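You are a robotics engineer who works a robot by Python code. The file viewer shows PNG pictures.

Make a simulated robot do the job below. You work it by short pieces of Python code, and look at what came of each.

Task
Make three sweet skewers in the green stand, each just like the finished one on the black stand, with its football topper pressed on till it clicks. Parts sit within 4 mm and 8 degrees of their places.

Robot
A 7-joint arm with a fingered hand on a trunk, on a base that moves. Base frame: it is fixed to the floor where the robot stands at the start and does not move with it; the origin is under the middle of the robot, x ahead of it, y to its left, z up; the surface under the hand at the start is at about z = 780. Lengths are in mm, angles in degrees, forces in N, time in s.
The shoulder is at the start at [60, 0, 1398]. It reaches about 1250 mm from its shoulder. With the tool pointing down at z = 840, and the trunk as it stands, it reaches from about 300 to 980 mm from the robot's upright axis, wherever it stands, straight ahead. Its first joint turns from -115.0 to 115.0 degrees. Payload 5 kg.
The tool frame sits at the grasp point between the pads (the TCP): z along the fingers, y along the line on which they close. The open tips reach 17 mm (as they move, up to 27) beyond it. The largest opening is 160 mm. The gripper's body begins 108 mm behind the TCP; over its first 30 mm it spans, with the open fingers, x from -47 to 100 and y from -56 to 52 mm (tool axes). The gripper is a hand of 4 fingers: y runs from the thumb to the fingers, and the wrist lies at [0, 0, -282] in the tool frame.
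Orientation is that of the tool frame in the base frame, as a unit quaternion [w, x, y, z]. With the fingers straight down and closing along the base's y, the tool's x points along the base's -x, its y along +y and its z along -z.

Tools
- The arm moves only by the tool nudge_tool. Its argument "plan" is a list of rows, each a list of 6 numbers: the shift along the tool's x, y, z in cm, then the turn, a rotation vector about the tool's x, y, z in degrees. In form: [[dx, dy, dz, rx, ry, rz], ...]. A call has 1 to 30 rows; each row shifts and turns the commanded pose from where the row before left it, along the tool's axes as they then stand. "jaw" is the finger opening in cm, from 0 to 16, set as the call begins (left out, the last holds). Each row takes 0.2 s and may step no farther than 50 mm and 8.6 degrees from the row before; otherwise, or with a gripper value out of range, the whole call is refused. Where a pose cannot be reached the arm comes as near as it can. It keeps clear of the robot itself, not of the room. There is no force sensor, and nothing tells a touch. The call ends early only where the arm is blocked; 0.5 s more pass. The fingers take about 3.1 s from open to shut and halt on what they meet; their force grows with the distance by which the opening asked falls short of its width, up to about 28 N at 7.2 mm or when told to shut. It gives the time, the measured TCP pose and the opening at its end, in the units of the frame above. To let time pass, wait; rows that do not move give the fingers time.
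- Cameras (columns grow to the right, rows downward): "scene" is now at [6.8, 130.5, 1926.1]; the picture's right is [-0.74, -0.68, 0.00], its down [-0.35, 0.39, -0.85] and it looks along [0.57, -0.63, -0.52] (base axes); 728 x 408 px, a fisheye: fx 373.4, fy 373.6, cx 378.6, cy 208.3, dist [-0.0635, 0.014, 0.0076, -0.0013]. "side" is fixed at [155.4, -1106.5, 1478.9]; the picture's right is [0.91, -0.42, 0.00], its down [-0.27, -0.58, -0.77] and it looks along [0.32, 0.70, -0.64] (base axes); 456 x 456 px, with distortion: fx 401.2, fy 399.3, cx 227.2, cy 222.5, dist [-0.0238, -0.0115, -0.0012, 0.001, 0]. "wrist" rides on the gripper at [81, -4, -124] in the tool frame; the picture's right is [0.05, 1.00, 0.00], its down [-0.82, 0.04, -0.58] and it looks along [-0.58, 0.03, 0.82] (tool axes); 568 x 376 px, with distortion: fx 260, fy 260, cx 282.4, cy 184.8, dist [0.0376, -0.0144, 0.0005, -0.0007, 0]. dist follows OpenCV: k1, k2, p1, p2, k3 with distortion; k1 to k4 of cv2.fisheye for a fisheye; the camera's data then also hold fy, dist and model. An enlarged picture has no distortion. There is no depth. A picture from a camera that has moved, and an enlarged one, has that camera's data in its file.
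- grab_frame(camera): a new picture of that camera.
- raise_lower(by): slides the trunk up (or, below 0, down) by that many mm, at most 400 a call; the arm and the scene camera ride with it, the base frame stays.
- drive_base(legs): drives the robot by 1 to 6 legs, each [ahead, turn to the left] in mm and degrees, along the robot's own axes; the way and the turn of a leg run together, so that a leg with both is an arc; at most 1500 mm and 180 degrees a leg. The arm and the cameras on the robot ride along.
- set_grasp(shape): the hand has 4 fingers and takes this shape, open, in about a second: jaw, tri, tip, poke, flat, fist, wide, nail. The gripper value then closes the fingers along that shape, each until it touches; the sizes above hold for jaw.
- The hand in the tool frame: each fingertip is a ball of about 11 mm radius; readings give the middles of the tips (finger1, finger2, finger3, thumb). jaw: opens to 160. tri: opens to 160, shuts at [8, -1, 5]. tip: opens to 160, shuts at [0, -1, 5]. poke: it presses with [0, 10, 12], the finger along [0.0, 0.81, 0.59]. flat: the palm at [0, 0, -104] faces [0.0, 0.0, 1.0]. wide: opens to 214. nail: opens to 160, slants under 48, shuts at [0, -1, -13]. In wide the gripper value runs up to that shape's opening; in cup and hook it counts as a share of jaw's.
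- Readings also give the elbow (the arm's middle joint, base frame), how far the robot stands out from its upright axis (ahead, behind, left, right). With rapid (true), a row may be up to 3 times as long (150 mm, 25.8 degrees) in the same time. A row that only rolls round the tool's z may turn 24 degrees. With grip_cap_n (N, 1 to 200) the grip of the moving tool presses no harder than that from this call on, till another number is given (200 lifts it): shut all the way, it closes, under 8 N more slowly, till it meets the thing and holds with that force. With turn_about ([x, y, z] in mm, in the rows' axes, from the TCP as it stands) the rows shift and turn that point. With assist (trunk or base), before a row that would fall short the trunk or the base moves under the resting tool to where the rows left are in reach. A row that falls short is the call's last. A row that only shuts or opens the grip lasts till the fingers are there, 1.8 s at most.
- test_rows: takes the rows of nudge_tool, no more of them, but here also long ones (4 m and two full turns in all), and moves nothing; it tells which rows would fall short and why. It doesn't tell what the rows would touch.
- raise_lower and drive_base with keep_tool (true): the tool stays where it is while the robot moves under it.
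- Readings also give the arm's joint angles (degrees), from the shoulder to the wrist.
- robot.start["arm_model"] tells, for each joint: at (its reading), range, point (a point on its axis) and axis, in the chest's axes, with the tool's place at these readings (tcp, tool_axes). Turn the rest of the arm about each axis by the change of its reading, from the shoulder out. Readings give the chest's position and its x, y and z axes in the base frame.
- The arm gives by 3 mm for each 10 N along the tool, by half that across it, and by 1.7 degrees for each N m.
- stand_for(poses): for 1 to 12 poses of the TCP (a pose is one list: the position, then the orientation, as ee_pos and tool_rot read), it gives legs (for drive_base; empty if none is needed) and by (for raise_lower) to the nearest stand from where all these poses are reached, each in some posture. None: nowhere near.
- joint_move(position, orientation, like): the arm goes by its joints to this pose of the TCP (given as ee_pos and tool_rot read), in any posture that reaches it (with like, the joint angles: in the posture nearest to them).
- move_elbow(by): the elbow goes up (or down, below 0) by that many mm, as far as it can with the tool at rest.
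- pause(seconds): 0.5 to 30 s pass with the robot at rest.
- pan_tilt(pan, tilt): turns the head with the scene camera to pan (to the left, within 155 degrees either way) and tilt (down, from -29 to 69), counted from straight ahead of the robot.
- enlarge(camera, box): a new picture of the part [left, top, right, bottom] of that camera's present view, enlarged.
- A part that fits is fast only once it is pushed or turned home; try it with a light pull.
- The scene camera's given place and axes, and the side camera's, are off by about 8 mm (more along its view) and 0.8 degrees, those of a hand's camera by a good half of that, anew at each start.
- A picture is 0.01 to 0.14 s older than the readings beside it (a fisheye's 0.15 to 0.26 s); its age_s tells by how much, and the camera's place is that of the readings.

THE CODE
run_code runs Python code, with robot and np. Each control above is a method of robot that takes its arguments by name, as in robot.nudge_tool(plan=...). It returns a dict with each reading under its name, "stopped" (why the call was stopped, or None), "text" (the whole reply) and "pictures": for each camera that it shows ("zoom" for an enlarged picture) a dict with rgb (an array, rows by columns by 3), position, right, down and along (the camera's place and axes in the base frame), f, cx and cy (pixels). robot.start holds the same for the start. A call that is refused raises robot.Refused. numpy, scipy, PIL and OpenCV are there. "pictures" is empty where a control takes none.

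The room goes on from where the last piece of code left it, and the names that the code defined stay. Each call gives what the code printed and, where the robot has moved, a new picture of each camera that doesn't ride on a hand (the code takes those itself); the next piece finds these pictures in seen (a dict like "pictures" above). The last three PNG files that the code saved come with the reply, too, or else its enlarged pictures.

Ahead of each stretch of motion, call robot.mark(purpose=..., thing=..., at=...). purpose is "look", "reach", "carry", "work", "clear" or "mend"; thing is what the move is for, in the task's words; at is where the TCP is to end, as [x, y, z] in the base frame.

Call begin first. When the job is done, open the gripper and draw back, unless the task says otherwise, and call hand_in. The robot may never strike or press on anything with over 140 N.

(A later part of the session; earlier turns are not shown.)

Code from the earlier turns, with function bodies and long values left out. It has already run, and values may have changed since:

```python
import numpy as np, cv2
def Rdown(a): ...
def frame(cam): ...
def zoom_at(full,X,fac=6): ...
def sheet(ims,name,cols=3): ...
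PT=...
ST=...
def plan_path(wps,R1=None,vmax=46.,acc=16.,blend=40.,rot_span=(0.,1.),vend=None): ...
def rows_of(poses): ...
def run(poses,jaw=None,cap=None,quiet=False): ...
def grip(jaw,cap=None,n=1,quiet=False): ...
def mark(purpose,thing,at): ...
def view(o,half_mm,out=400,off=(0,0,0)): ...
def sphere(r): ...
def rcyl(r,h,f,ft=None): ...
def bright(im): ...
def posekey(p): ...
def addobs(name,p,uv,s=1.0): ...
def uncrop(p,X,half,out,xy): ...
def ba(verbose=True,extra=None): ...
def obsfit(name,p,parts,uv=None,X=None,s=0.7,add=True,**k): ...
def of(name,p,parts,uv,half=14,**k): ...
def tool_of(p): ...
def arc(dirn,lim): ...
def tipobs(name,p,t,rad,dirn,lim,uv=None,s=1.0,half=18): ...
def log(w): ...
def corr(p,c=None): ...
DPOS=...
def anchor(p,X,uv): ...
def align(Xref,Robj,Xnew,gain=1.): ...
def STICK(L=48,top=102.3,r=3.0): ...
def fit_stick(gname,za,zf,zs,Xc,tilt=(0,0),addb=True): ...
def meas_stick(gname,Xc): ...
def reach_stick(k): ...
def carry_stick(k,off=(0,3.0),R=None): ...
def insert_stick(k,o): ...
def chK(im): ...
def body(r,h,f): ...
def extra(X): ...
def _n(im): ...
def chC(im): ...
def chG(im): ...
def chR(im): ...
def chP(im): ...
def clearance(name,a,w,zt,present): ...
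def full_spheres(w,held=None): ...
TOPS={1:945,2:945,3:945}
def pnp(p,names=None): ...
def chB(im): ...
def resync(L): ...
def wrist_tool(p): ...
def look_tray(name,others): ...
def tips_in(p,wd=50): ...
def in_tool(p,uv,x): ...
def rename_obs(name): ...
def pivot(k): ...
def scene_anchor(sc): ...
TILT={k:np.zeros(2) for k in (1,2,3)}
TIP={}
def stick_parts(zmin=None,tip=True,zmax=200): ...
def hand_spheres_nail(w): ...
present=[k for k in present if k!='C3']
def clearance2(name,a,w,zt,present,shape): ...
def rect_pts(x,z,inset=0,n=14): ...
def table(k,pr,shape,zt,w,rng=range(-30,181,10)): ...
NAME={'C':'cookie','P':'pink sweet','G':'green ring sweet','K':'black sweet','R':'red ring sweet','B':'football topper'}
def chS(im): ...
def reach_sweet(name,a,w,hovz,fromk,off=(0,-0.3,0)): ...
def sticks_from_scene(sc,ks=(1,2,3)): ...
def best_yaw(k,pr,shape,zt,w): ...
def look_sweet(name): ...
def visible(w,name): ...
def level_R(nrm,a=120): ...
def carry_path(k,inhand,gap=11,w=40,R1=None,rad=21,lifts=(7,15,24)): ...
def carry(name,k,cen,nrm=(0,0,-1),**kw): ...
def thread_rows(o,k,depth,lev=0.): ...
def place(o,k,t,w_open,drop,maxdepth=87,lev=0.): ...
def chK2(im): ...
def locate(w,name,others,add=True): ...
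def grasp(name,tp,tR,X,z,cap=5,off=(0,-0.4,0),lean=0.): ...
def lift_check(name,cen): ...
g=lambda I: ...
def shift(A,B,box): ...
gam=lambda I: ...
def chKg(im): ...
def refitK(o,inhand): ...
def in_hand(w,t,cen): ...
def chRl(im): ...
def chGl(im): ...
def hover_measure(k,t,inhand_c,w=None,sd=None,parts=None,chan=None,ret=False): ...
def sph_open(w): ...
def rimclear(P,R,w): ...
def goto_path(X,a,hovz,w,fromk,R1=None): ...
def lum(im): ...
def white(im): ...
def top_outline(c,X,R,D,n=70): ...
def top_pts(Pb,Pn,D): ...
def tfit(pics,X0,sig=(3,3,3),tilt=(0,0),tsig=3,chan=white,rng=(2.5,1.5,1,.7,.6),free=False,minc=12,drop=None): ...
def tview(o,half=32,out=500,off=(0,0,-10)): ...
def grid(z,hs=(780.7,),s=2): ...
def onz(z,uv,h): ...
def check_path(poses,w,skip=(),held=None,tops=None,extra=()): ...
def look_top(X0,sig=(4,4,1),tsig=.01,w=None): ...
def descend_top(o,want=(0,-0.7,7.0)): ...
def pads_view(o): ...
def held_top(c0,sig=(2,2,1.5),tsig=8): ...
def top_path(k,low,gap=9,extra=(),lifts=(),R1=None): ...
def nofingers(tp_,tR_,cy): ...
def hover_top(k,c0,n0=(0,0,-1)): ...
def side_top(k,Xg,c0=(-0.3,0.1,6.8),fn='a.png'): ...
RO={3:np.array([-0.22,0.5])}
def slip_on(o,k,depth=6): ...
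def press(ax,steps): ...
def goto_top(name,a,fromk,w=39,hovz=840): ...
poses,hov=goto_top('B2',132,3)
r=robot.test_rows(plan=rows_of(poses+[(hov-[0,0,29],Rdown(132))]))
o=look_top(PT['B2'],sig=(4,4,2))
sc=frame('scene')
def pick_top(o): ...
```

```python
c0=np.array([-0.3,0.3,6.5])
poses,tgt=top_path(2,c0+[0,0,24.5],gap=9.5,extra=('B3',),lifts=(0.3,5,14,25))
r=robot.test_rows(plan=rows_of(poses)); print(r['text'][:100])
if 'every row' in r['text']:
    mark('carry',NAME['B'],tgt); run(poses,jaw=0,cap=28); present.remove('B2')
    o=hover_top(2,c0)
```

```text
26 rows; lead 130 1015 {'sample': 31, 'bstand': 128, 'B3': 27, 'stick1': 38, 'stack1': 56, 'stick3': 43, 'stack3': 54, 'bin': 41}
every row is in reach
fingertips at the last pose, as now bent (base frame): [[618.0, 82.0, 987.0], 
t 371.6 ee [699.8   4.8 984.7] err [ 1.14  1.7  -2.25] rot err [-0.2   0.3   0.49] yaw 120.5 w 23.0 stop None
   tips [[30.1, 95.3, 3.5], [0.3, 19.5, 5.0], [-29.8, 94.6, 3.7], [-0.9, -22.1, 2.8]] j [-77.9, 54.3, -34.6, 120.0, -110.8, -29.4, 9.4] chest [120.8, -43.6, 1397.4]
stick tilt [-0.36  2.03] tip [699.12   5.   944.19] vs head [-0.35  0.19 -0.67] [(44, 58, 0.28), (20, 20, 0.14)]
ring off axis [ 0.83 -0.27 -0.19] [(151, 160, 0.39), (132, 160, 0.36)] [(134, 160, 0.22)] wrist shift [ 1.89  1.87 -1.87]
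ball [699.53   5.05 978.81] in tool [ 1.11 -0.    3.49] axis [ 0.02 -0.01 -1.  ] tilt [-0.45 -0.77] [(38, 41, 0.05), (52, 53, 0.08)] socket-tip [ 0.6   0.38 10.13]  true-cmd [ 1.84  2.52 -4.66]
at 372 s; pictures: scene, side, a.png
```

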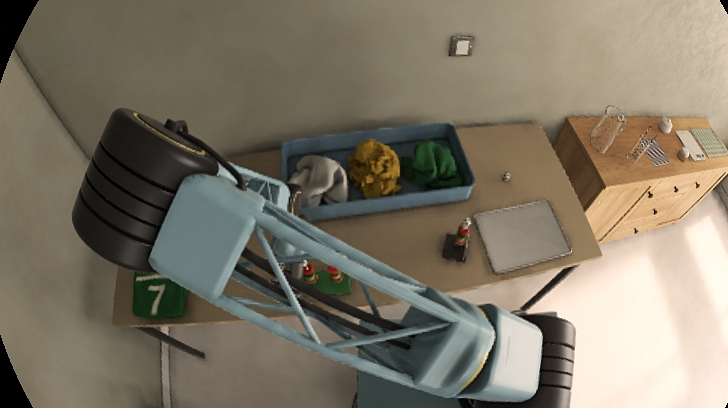

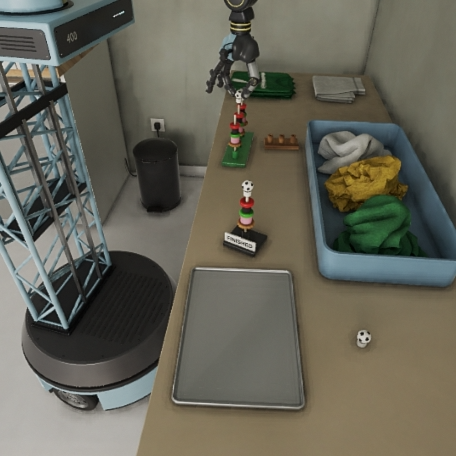

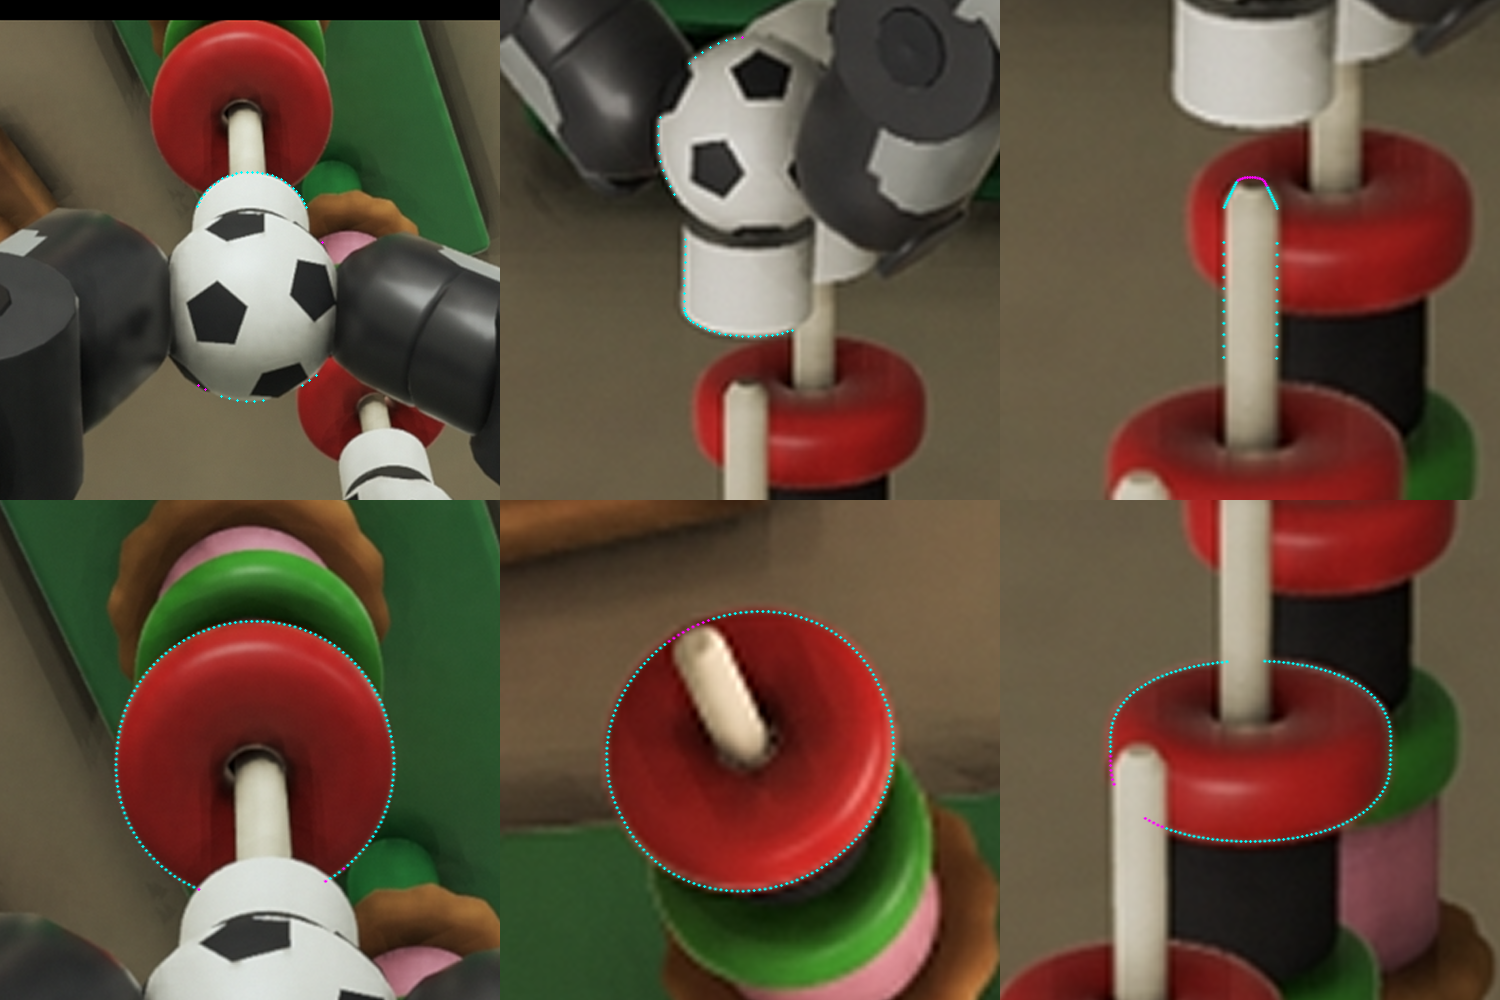

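```python
RO[2]=np.array([0.83,-0.27]); c2_=c0.copy()
o.low=o.tip+np.array([0.55,0.45,10.0]); o.X=o.low+[0,0,24.5]
Xg,ax=slip_on(o,2,6.3); print('expected',Xg)
b=side_top(2,Xg,c0)
```

```text
t 373.2 ee [698.1   3.7 968. ] err [-0.04  1.27 -2.65] rot err [-0.17  0.19 -0.09] yaw 119.9 w 23.0 stop None
   tips [[30.1, 95.3, 3.5], [0.3, 19.5, 5.0], [-29.8, 94.6, 3.7], [-0.9, -22.1, 2.8]] j [-76.8, 55.7, -33.1, 119.6, -108.8, -28.3, 8.1] chest [120.6, -43.5, 1397.4]
expected [699.15   4.78 962.39]
ball [699.39   4.67 962.95] tilt [ 0.33 -0.38] [(63, 67, 0.07)] | ring z 909.41 [(133, 160, 0.32)] | ball-ring 53.54 | in tool [-1.05  0.26  6.48] [-0.02  0.01 -1.  ] | cmd z 970.7 read z 969.1
at 373 s; pictures: scene, side, a.png
```

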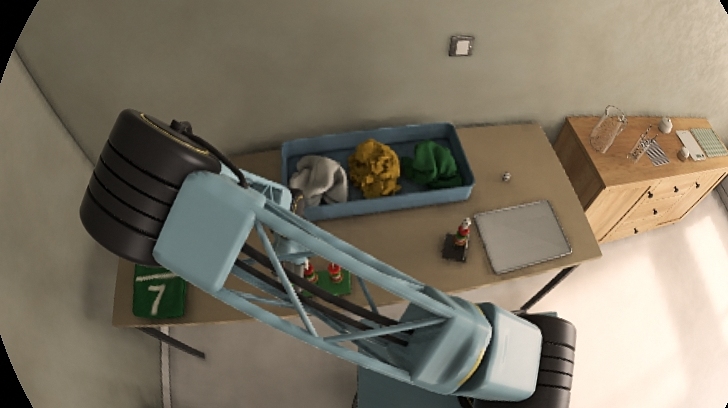

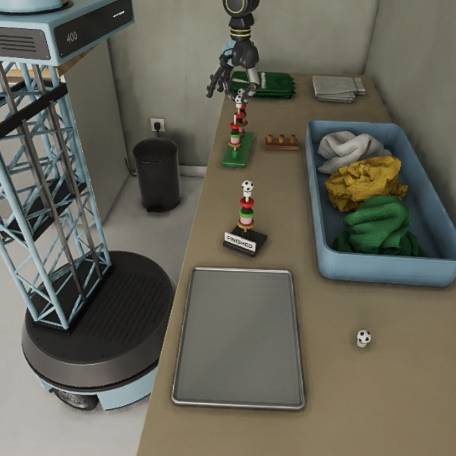

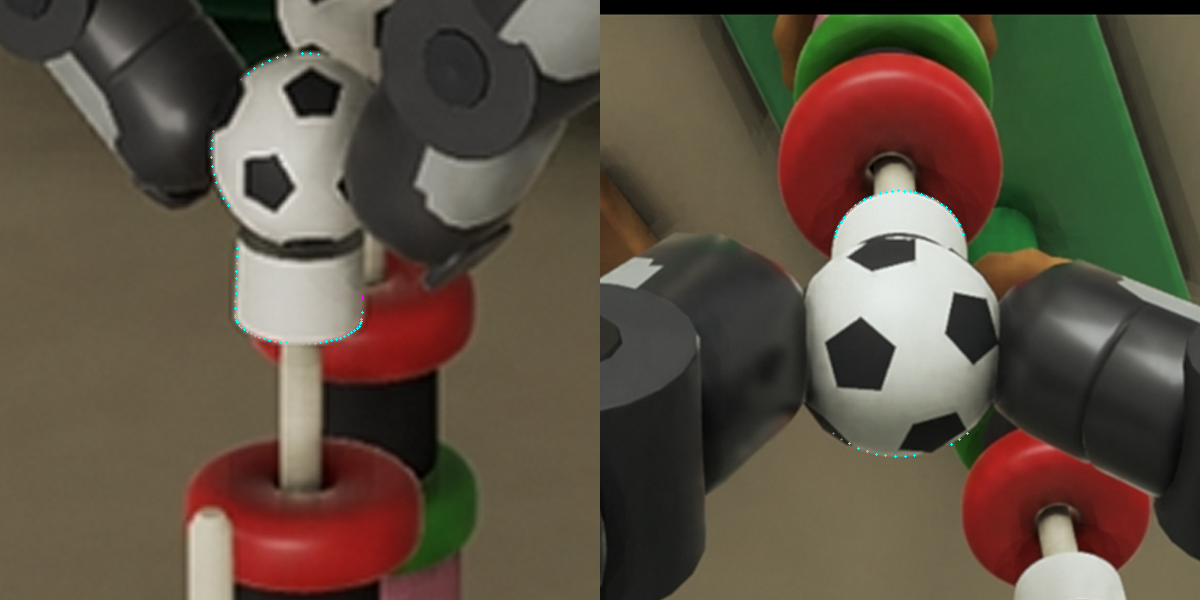

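```python
def press_home(b,k,over=8):
    lat=(PT['g%d'%k][:2]-b.X[:2])*0.85; need=b.X[2]-b.ring[2]-48.0; p0=ST.cp.copy()
    st=[(0.5,0.8),(0.9,2),(1,need*0.8),(1,need+1.5),(1,need+over*0.5),(1,need+over*0.8),(1,need+over)]
    poses=[(p0+np.r_[lat*a,-z],ST.cR) for a,z in st]; mark('work',NAME['B'],poses[-1][0]); run(poses)
    ST.rest=p0+np.r_[lat,-need]; return np.r_[b.X[:2]+lat,957.2]
Xg=press_home(b,2); b=side_top(2,Xg,c0)
```

```text
t 374.9 ee [698.3  -0.8 961.4] err [-0.22  0.61  4.29] rot err [-0.   -0.    0.02] yaw 120.0 w 23.3 stop None
   tips [[30.1, 95.3, 3.5], [0.3, 19.5, 5.0], [-29.8, 94.6, 3.7], [-0.9, -22.1, 2.8]] j [-75.7, 56.4, -32.2, 119.2, -107.7, -27.6, 6.7] chest [120.2, -43.0, 1398.9]
ball [699.57   0.94 956.53] tilt [-0.86 -0.75] [(69, 70, 0.07)] | ring z 908.73 [(132, 160, 0.28)] | ball-ring 47.80 | in tool [-1.76  1.33  6.47] [-0.03  0.04 -1.  ] | cmd z 957.1 read z 960.8
at 375 s; pictures: scene, side, a.png
```

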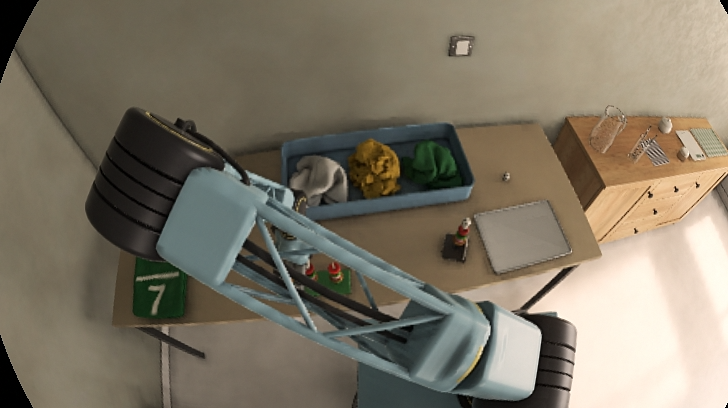

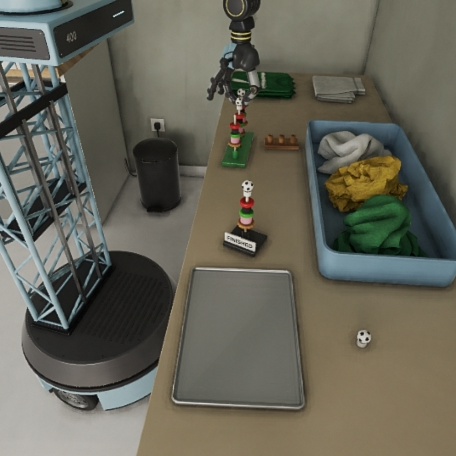

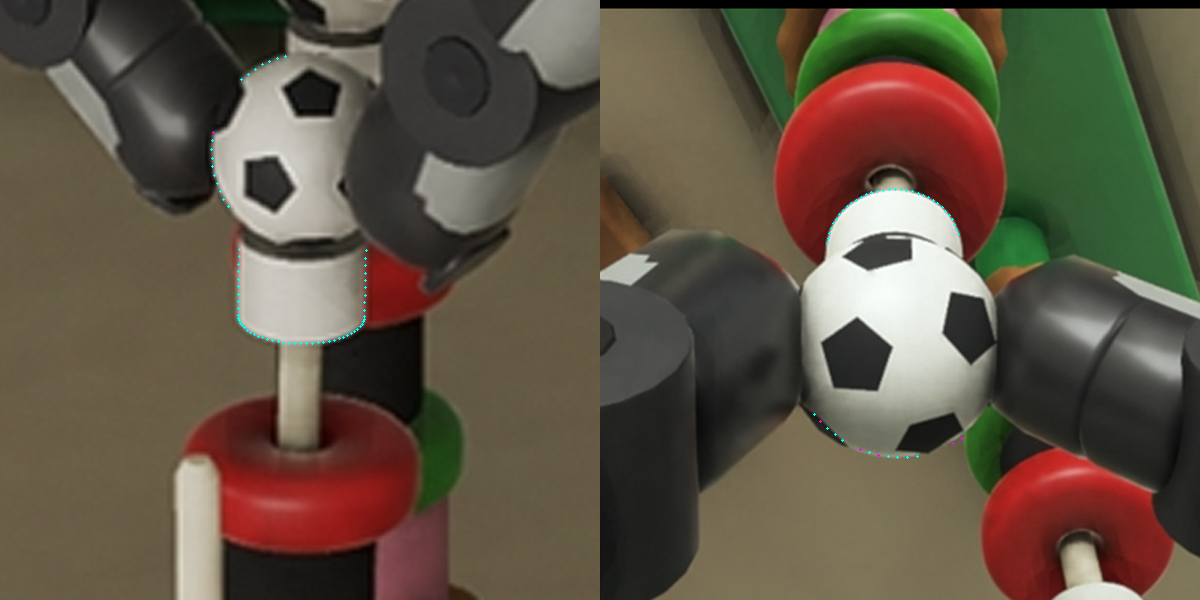

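```python
def pull_test(k,b,c0):
    up=ST.rest[2]-ST.cp[2]; down=np.array([0,0,-1.]); press(down,(-up*0.55,-up,-up-2.2,-up-4))
    t=side_top(k,np.r_[b.X[:2],961],c0,'b.png')
    if t.ring[2]<911.5 or t.X[2]-t.ring[2]>48.8: raise RuntimeError('not fast')
    d=t.ring[2]-909.4+0.5; press(down,(d*0.55,d))
    mark('clear',NAME['B'],ST.cp); grip(39); TOPS[k]=972
    return side_top(k,np.r_[b.X[:2],957.4],c0)
b4=pull_test(2,b,c0)
```

```text
t 375.9 ee [698.1  -0.8 967.4] err [-0.42  0.61 -1.71] rot err [-0.03  0.11  0.02] yaw 120.0 w 23.2 stop None
   tips [[30.1, 95.3, 3.5], [0.3, 19.5, 5.0], [-29.8, 94.6, 3.7], [-0.9, -22.1, 2.8]] j [-76.2, 55.8, -32.9, 119.5, -108.5, -28.1, 7.4] chest [120.7, -43.2, 1399.4]
ball [699.44   0.95 961.56] tilt [0.37 0.47] [(65, 72, 0.09)] | ring z 913.58 [(141, 160, 0.23)] | ball-ring 47.98 | in tool [-1.18  0.72  6.49] [-0.02  0.02 -1.  ] | cmd z 969.1 read z 968.2
t 376.7 ee [699.   -1.  962.7] err [ 0.48  0.41 -1.73] rot err [-0.28  0.16  0.02] yaw 120.0 w 23.2 stop None
   tips [[30.1, 95.3, 3.5], [0.3, 19.5, 5.0], [-29.8, 94.6, 3.7], [-0.9, -22.1, 2.8]] j [-75.8, 56.2, -32.5, 119.3, -108.1, -27.9, 6.9] chest [120.6, -43.3, 1399.4]
t 378.4 ee [699.2  -0.7 962.6] err [ 0.68  0.71 -1.83] rot err [-0.28  0.16  0.02] yaw 120.0 w 38.4 stop None
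   tips [[29.6, 123.7, -14.0], [0.2, 29.9, 6.9], [-30.6, 123.7, -13.6], [0.3, -32.1, 4.2]] j [-75.9, 56.3, -32.5, 119.3, -108.1, -27.9, 7.0] chest [120.6, -43.3, 1399.4]
ball [697.84   1.78 958.74] tilt [0.04 0.04] [(63, 74, 0.08)] | ring z 910.37 [(132, 160, 0.39)] | ball-ring 48.38 | in tool [-1.41  2.49  6.48] [ 0.02  0.03 -1.  ] | cmd z 964.4 read z 963.5
at 379 s; pictures: scene, side, b.png, a.png
```

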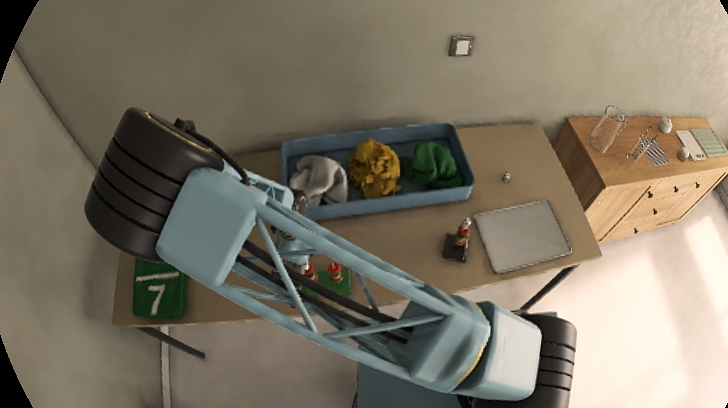

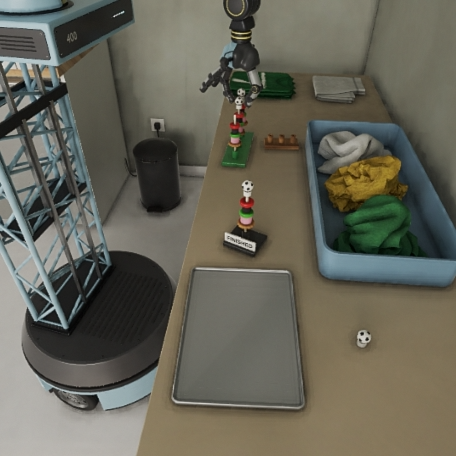

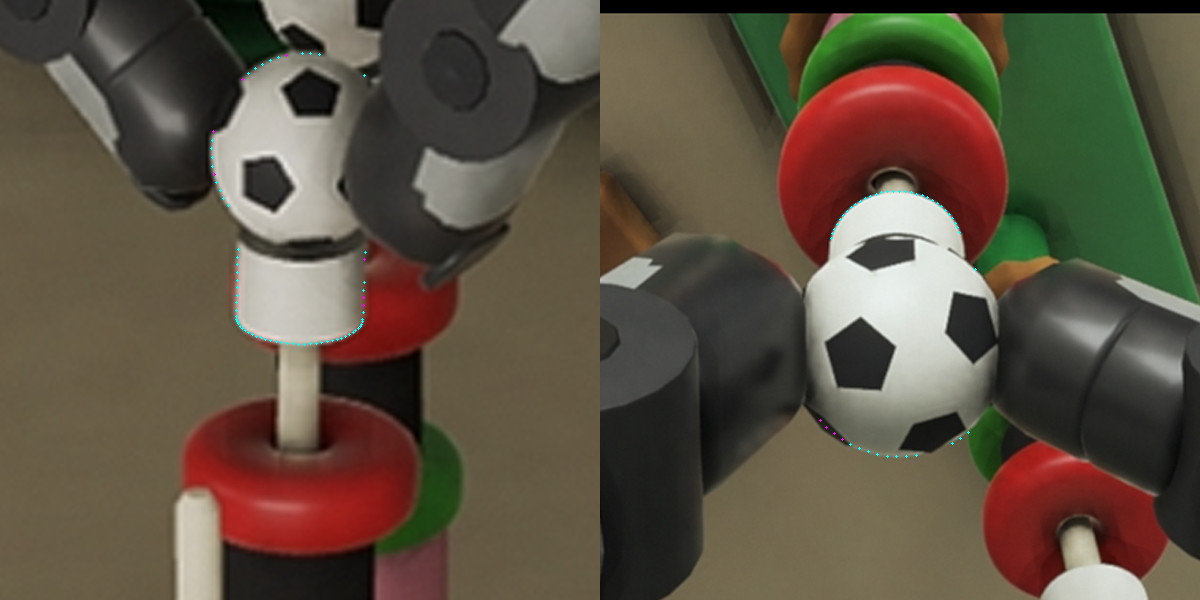

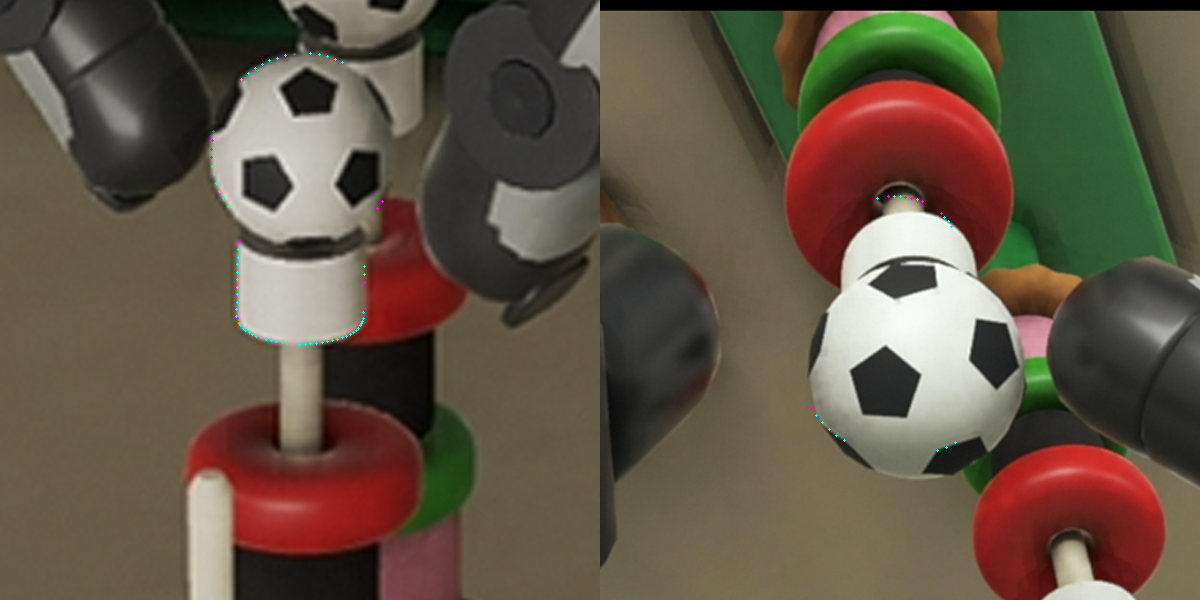

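```python
poses,hov=goto_top('B3',125,2)
r=robot.test_rows(plan=rows_of(poses+[(hov-[0,0,31],Rdown(125))])); print(r['text'][:400])
if 'every row' in r['text']:
    mark('reach',NAME['B'],hov); run(poses)
    o=look_top(PT['B3'],sig=(4,4,2))
    sc=frame('scene'); keepT=(dict(TIP),dict(TILT),ST.zc); sheet(sticks_from_scene(sc,ks=(1,))+[ST.zc['rgb']],'c.png')
```

```text
24 rows; lead 150 1020 {'sample': 48, 'bstand': 176, 'stick1': 56, 'stack1': 64, 'stick3': 42, 'stack3': 67, 'bin': 82}
every row is in reach
fingertips at the last pose, as now bent (base frame): [[496.0, -720.0, 825.0], [574.0, -779.0, 803.0], [545.0, -685.0, 825.0], [610.0, -830.0, 807.0]]
t 383.9 ee [ 591.2 -803.   842.2] err [2.04 0.88 2.2 ] rot err [ 0.03 -0.11 -0.09] yaw 124.9 w 37.9 stop None
   tips [[30.1, 125.2, -15.4], [0.2, 29.9, 6.9], [-29.8, 123.8, -14.8], [0.3, -32.1, 4.2]] j [0.6, 88.0, -42.6, 58.0, -121.6, -52.7, -31.4] chest [120.4, -43.2, 1399.0]
ball [ 589.06 -803.29  805.13] in tool [ 2.06  1.72 36.41] axis in tool [-0.  0. -1.] [(68, 71, 0.05)] read-cmd [2.58 0.35 1.54]
stick 1 tilt [-1.13  1.25] tip [655.21 -58.99 944.82] [(71, 71, 0.19)]
at 384 s; pictures: scene, side, b.png, c.png
```

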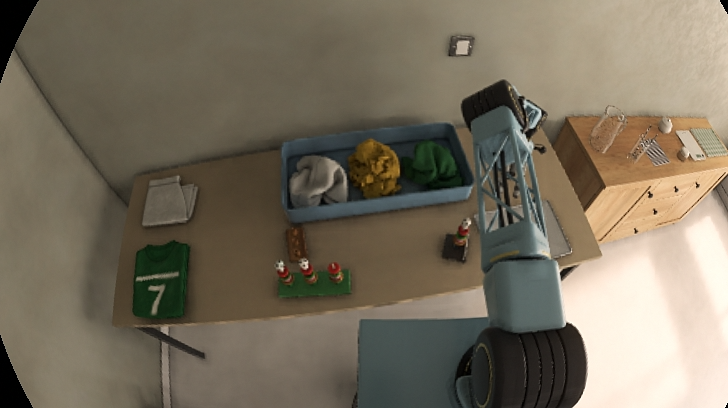

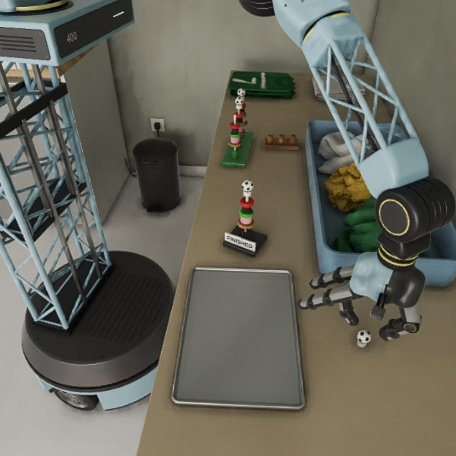

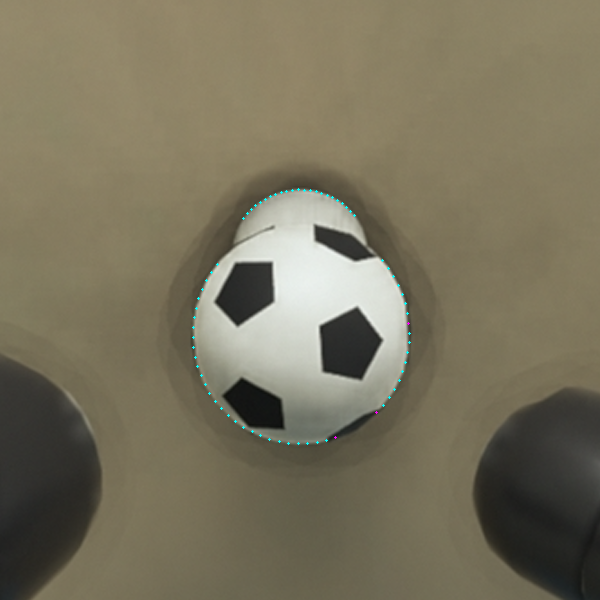

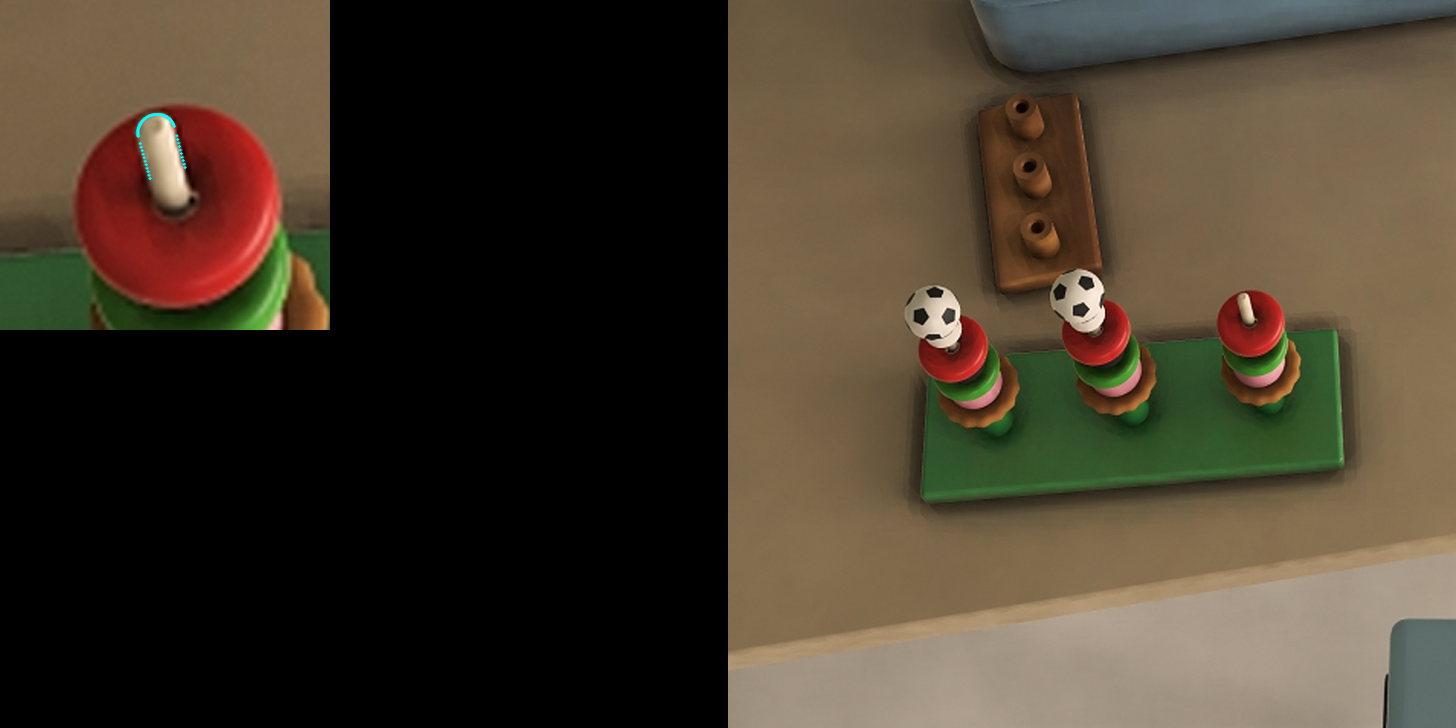

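```python
h=pick_top(o)
```

```text
t 385.2 ee [ 589.2 -802.7  812.2] err [2.88 0.7  2.01] rot err [-0.   -0.   -0.09] yaw 124.9 w 37.9 stop None
   tips [[30.1, 125.2, -15.4], [0.2, 29.9, 6.9], [-29.8, 123.8, -14.8], [0.3, -32.1, 4.2]] j [1.3, 90.7, -42.3, 55.6, -121.1, -51.8, -30.9] chest [120.4, -43.1, 1399.0]
ball [ 589.5  -804.65  804.39] in tool [ 0.63 -0.56  6.86] axis in tool [ 0. -0. -1.] [(72, 77, 0.06)] read-cmd [ 3.37 -0.42  1.06]
t 386.9 ee [ 589.2 -802.7  812.3] err [2.88 0.7  2.11] rot err [-0.07 -0.14 -0.09] yaw 124.9 w 22.0 stop None
   tips [[30.5, 107.8, -1.8], [0.7, 20.3, 6.1], [-29.7, 107.6, -3.2], [0.2, -24.6, 4.1]] j [1.3, 90.7, -42.3, 55.7, -121.0, -51.7, -30.9] chest [120.4, -43.2, 1399.0]
gripped: in tool [ 0.44 -1.36  6.85] axis [-0.   -0.04 -1.  ] [(45, 48, 0.04)]
at 387 s; pictures: scene, side, b.png
```

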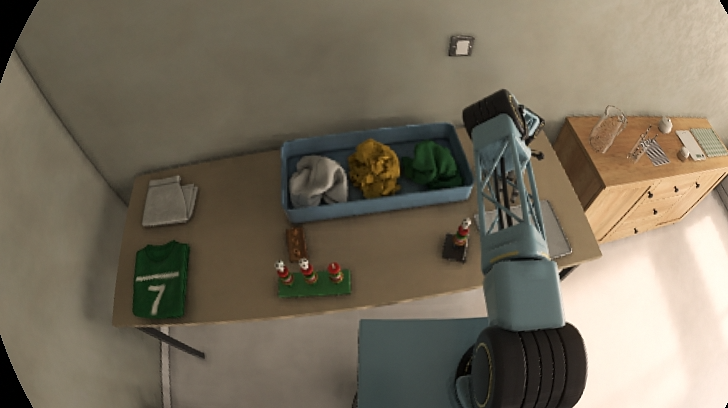

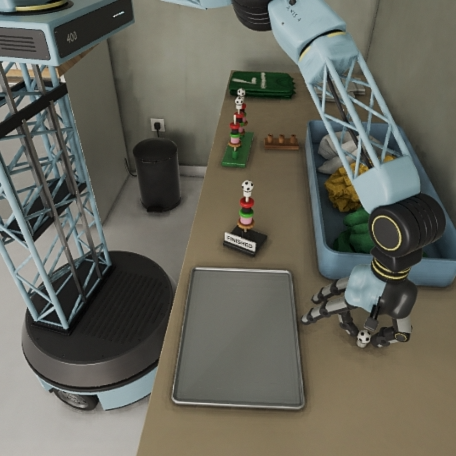

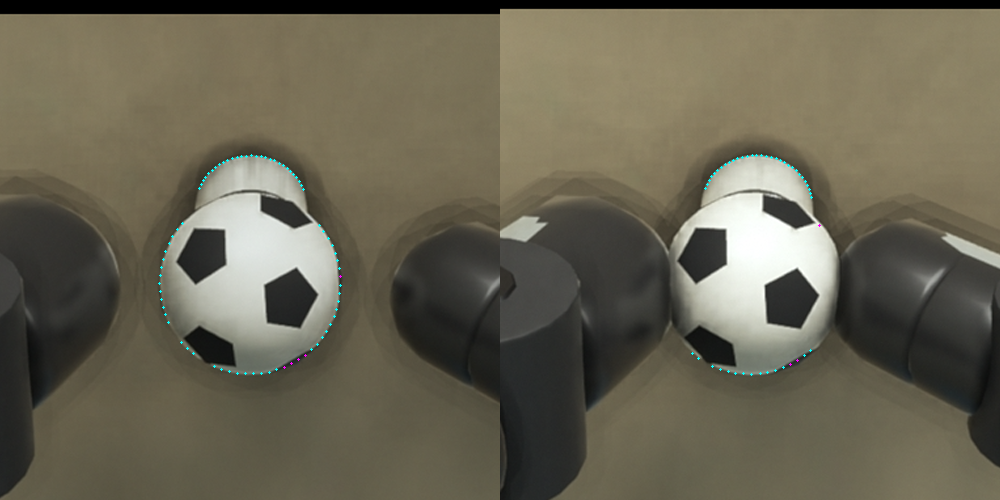

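```python
c0=np.array([0.4,-0.7,6.85]); n0=np.array([0,-0.03,-1.])
poses,tgt=top_path(1,c0-n0*24.5,gap=9.5,lifts=(0.3,5,14,25),R1=level_R(n0))
r=robot.test_rows(plan=rows_of(poses)); print(r['text'][:100])
if 'every row' in r['text']:
    mark('carry',NAME['B'],tgt); run(poses,jaw=0,cap=28); present.remove('B3')
    o=hover_top(1,c0)
```

```text
26 rows; lead 130 1015 {'sample': 27, 'bstand': 155, 'stick2': 45, 'stack2': 55, 'stick3': 83, 'stack3': 97, 'bin': 74}
every row is in reach
fingertips at the last pose, as now bent (base frame): [[574.0, 20.0, 984.0], 
t 392.6 ee [652.4 -59.2 985.8] err [-2.    0.1  -1.46] rot err [-0.26  0.28  0.48] yaw 120.5 w 22.3 stop None
   tips [[30.0, 95.3, 4.6], [1.0, 18.7, 6.0], [-30.4, 94.9, 3.8], [-0.4, -23.6, 3.9]] j [-69.8, 50.5, -30.0, 127.8, -103.6, -21.6, -5.5] chest [120.5, -43.4, 1396.8]
stick tilt [-1.3   1.41] tip [654.96 -58.68 944.17] vs head [-0.25  0.31 -0.66] [(42, 59, 0.34), (21, 21, 0.18)]
ring off axis [-0.26 -0.23 -0.38] [(151, 160, 0.41), (153, 160, 0.39)] [(132, 160, 0.23)] wrist shift [ 1.65  2.39 -2.62]
ball [653.17 -59.86 979.48] in tool [ 2.22 -1.    3.29] axis [ 0.03 -0.02 -1.  ] tilt [-1.47  0.15] [(42, 45, 0.04), (64, 69, 0.09)] socket-tip [-1.16 -1.24 10.81]  true-cmd [ 0.13  1.53 -4.54]
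at 393 s; pictures: scene, side, a.png
```

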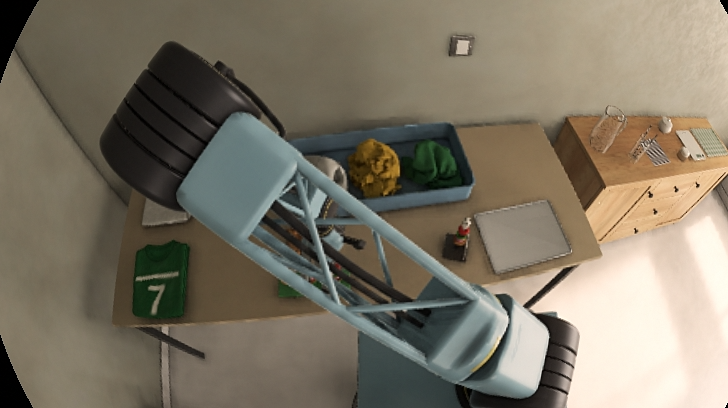

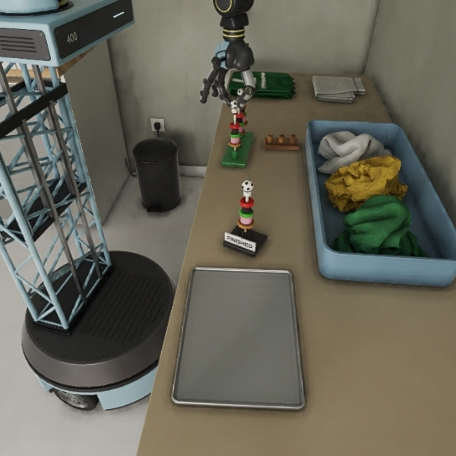

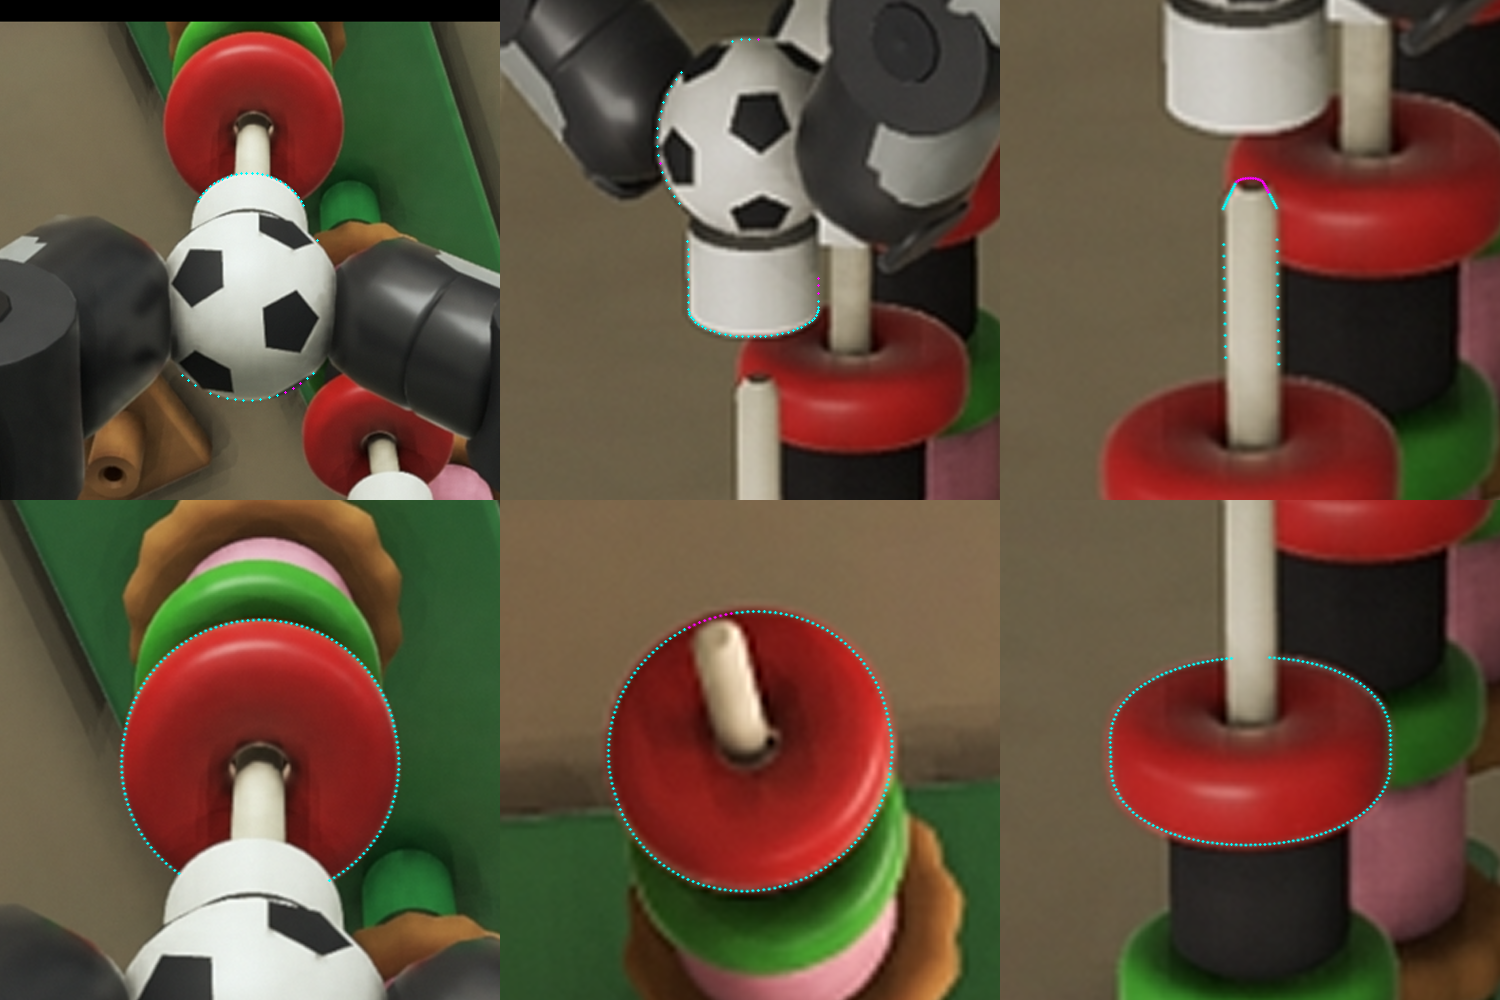

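```python
RO[1]=np.array([-0.26,-0.23])
o.low=o.tip+np.array([-1.25,-1.05,10.6]); o.X=o.low+[-0.4,0,24.5]
Xg,ax=slip_on(o,1,6.3); print('expected',Xg)
b=side_top(1,Xg,c0)
```

```text
t 394.1 ee [655.4 -55.8 968.1] err [-0.39  2.61 -2.26] rot err [-0.15  0.31  0.49] yaw 120.5 w 22.3 stop None
   tips [[30.0, 95.3, 4.6], [1.0, 18.7, 6.0], [-30.4, 94.9, 3.8], [-0.4, -23.6, 3.9]] j [-68.4, 52.1, -28.1, 126.9, -101.0, -20.5, -7.8] chest [120.8, -43.3, 1396.8]
expected [654.69 -58.83 962.37]
ball [654.92 -59.   963.33] tilt [-0.6   1.25] [(59, 70, 0.1)] | ring z 909.79 [(151, 160, 0.33)] | ball-ring 53.54 | in tool [-0.21 -1.09  6.84] [-0.02 -0.02 -1.  ] | cmd z 970.4 read z 968.7
at 394 s; pictures: scene, side, a.png
```

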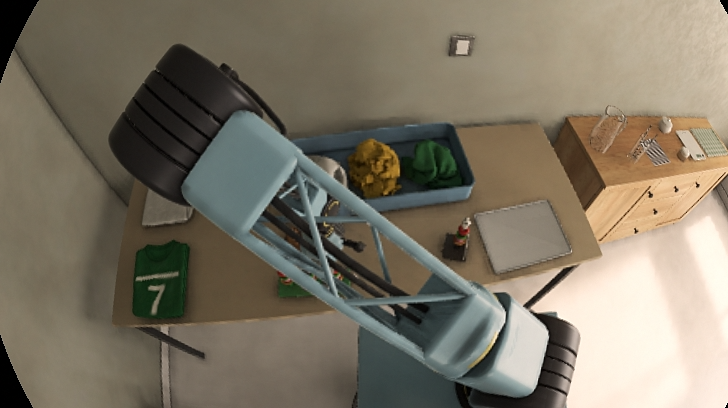

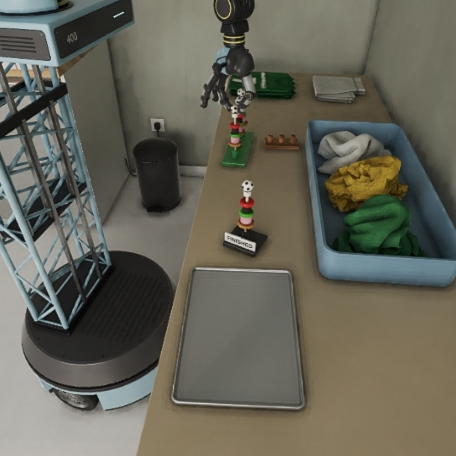

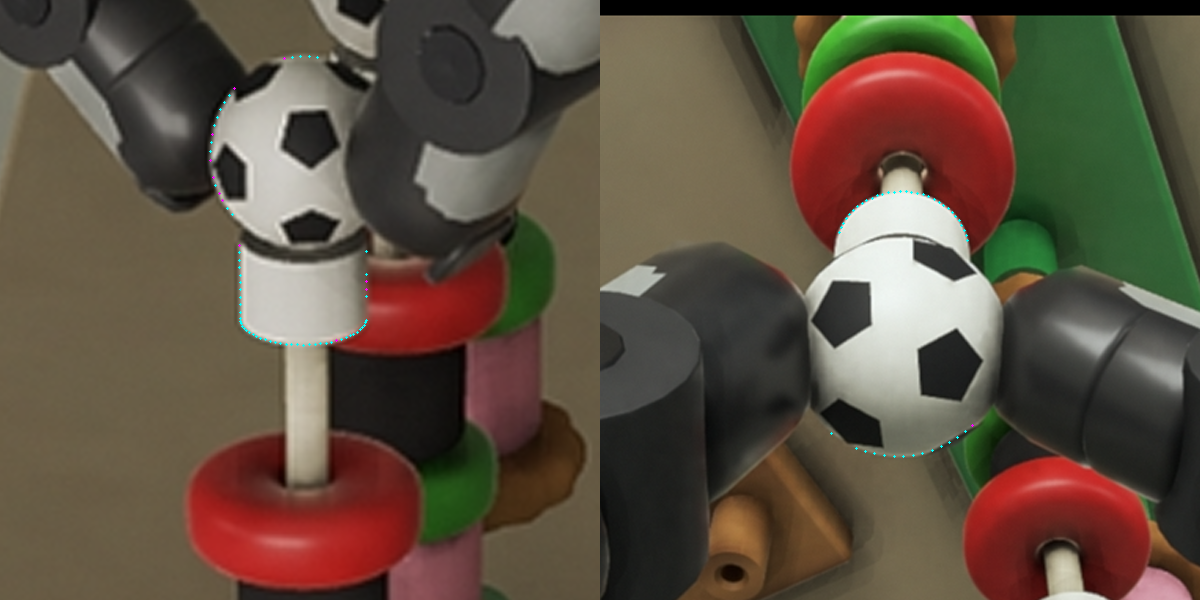

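```python
Xg=press_home(b,1); b=side_top(1,Xg,c0)
```

```text
t 395.7 ee [657.9 -58.5 961.4] err [-0.42  2.48  4.58] rot err [-0.06 -0.02  0.49] yaw 120.5 w 23.2 stop None
   tips [[30.0, 95.3, 4.6], [0.5, 18.8, 5.5], [-30.4, 94.9, 3.8], [-0.4, -23.6, 3.9]] j [-67.4, 52.9, -27.2, 126.2, -99.7, -20.0, -9.3] chest [118.4, -43.7, 1397.2]
ball [656.96 -61.33 957.96] tilt [-0.12  1.48] [(60, 70, 0.1)] | ring z 909.55 [(153, 160, 0.24)] | ball-ring 48.42 | in tool [-1.09 -0.81  6.82] [-0.04 -0.04 -1.  ] | cmd z 956.8 read z 962.2
at 396 s; pictures: scene, side, a.png
```

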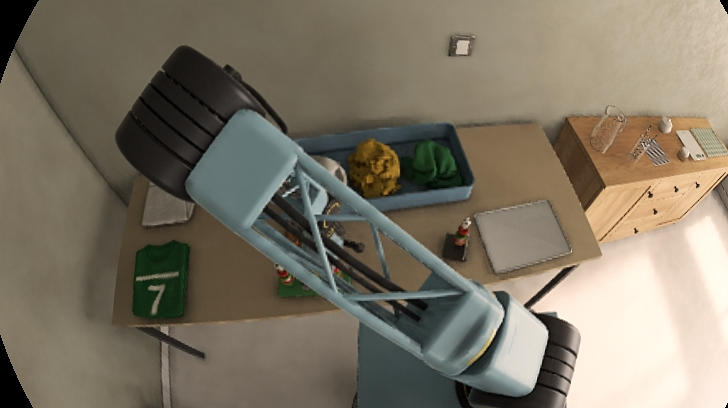

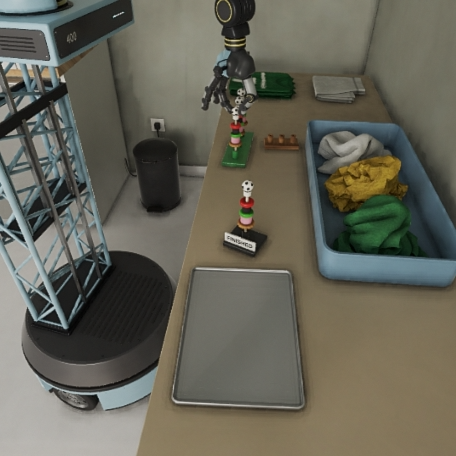

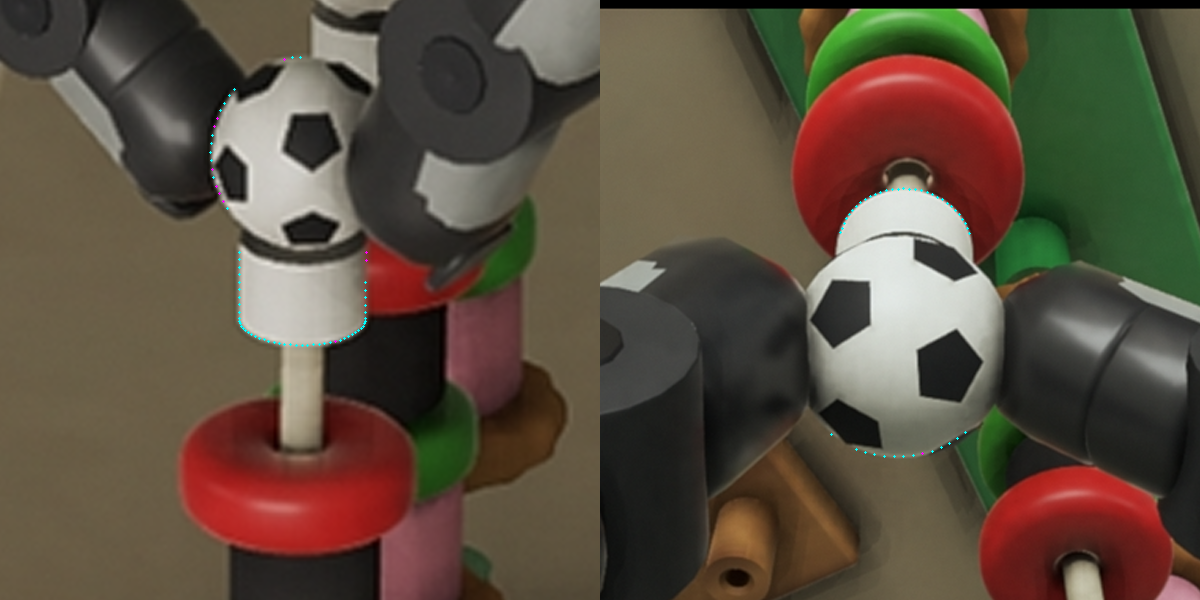

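```python
up=ST.rest[2]-ST.cp[2]; down=np.array([0,0,-1.]); press(down,(-up*0.55,-up,-up-2.2,-up-4))
t=side_top(1,np.r_[b.X[:2],961.5],c0,'b.png')
```

```text
t 396.8 ee [658.6 -60.1 966.1] err [ 0.28  0.88 -2.72] rot err [-0.    0.23  0.27] yaw 120.3 w 22.5 stop None
   tips [[30.0, 95.3, 4.6], [0.5, 18.8, 5.5], [-30.4, 94.9, 3.8], [-0.4, -23.6, 3.9]] j [-68.0, 52.4, -28.1, 126.5, -101.3, -20.7, -7.8] chest [120.1, -42.3, 1397.3]
ball [657.36 -61.51 960.8 ] tilt [-0.66  0.36] [(62, 73, 0.08)] | ring z 912.64 [(152, 160, 0.17)] | ball-ring 48.16 | in tool [-0.41 -1.04  6.84] [-0.02 -0.04 -1.  ] | cmd z 968.8 read z 967.1
at 397 s; pictures: scene, side, b.png
```

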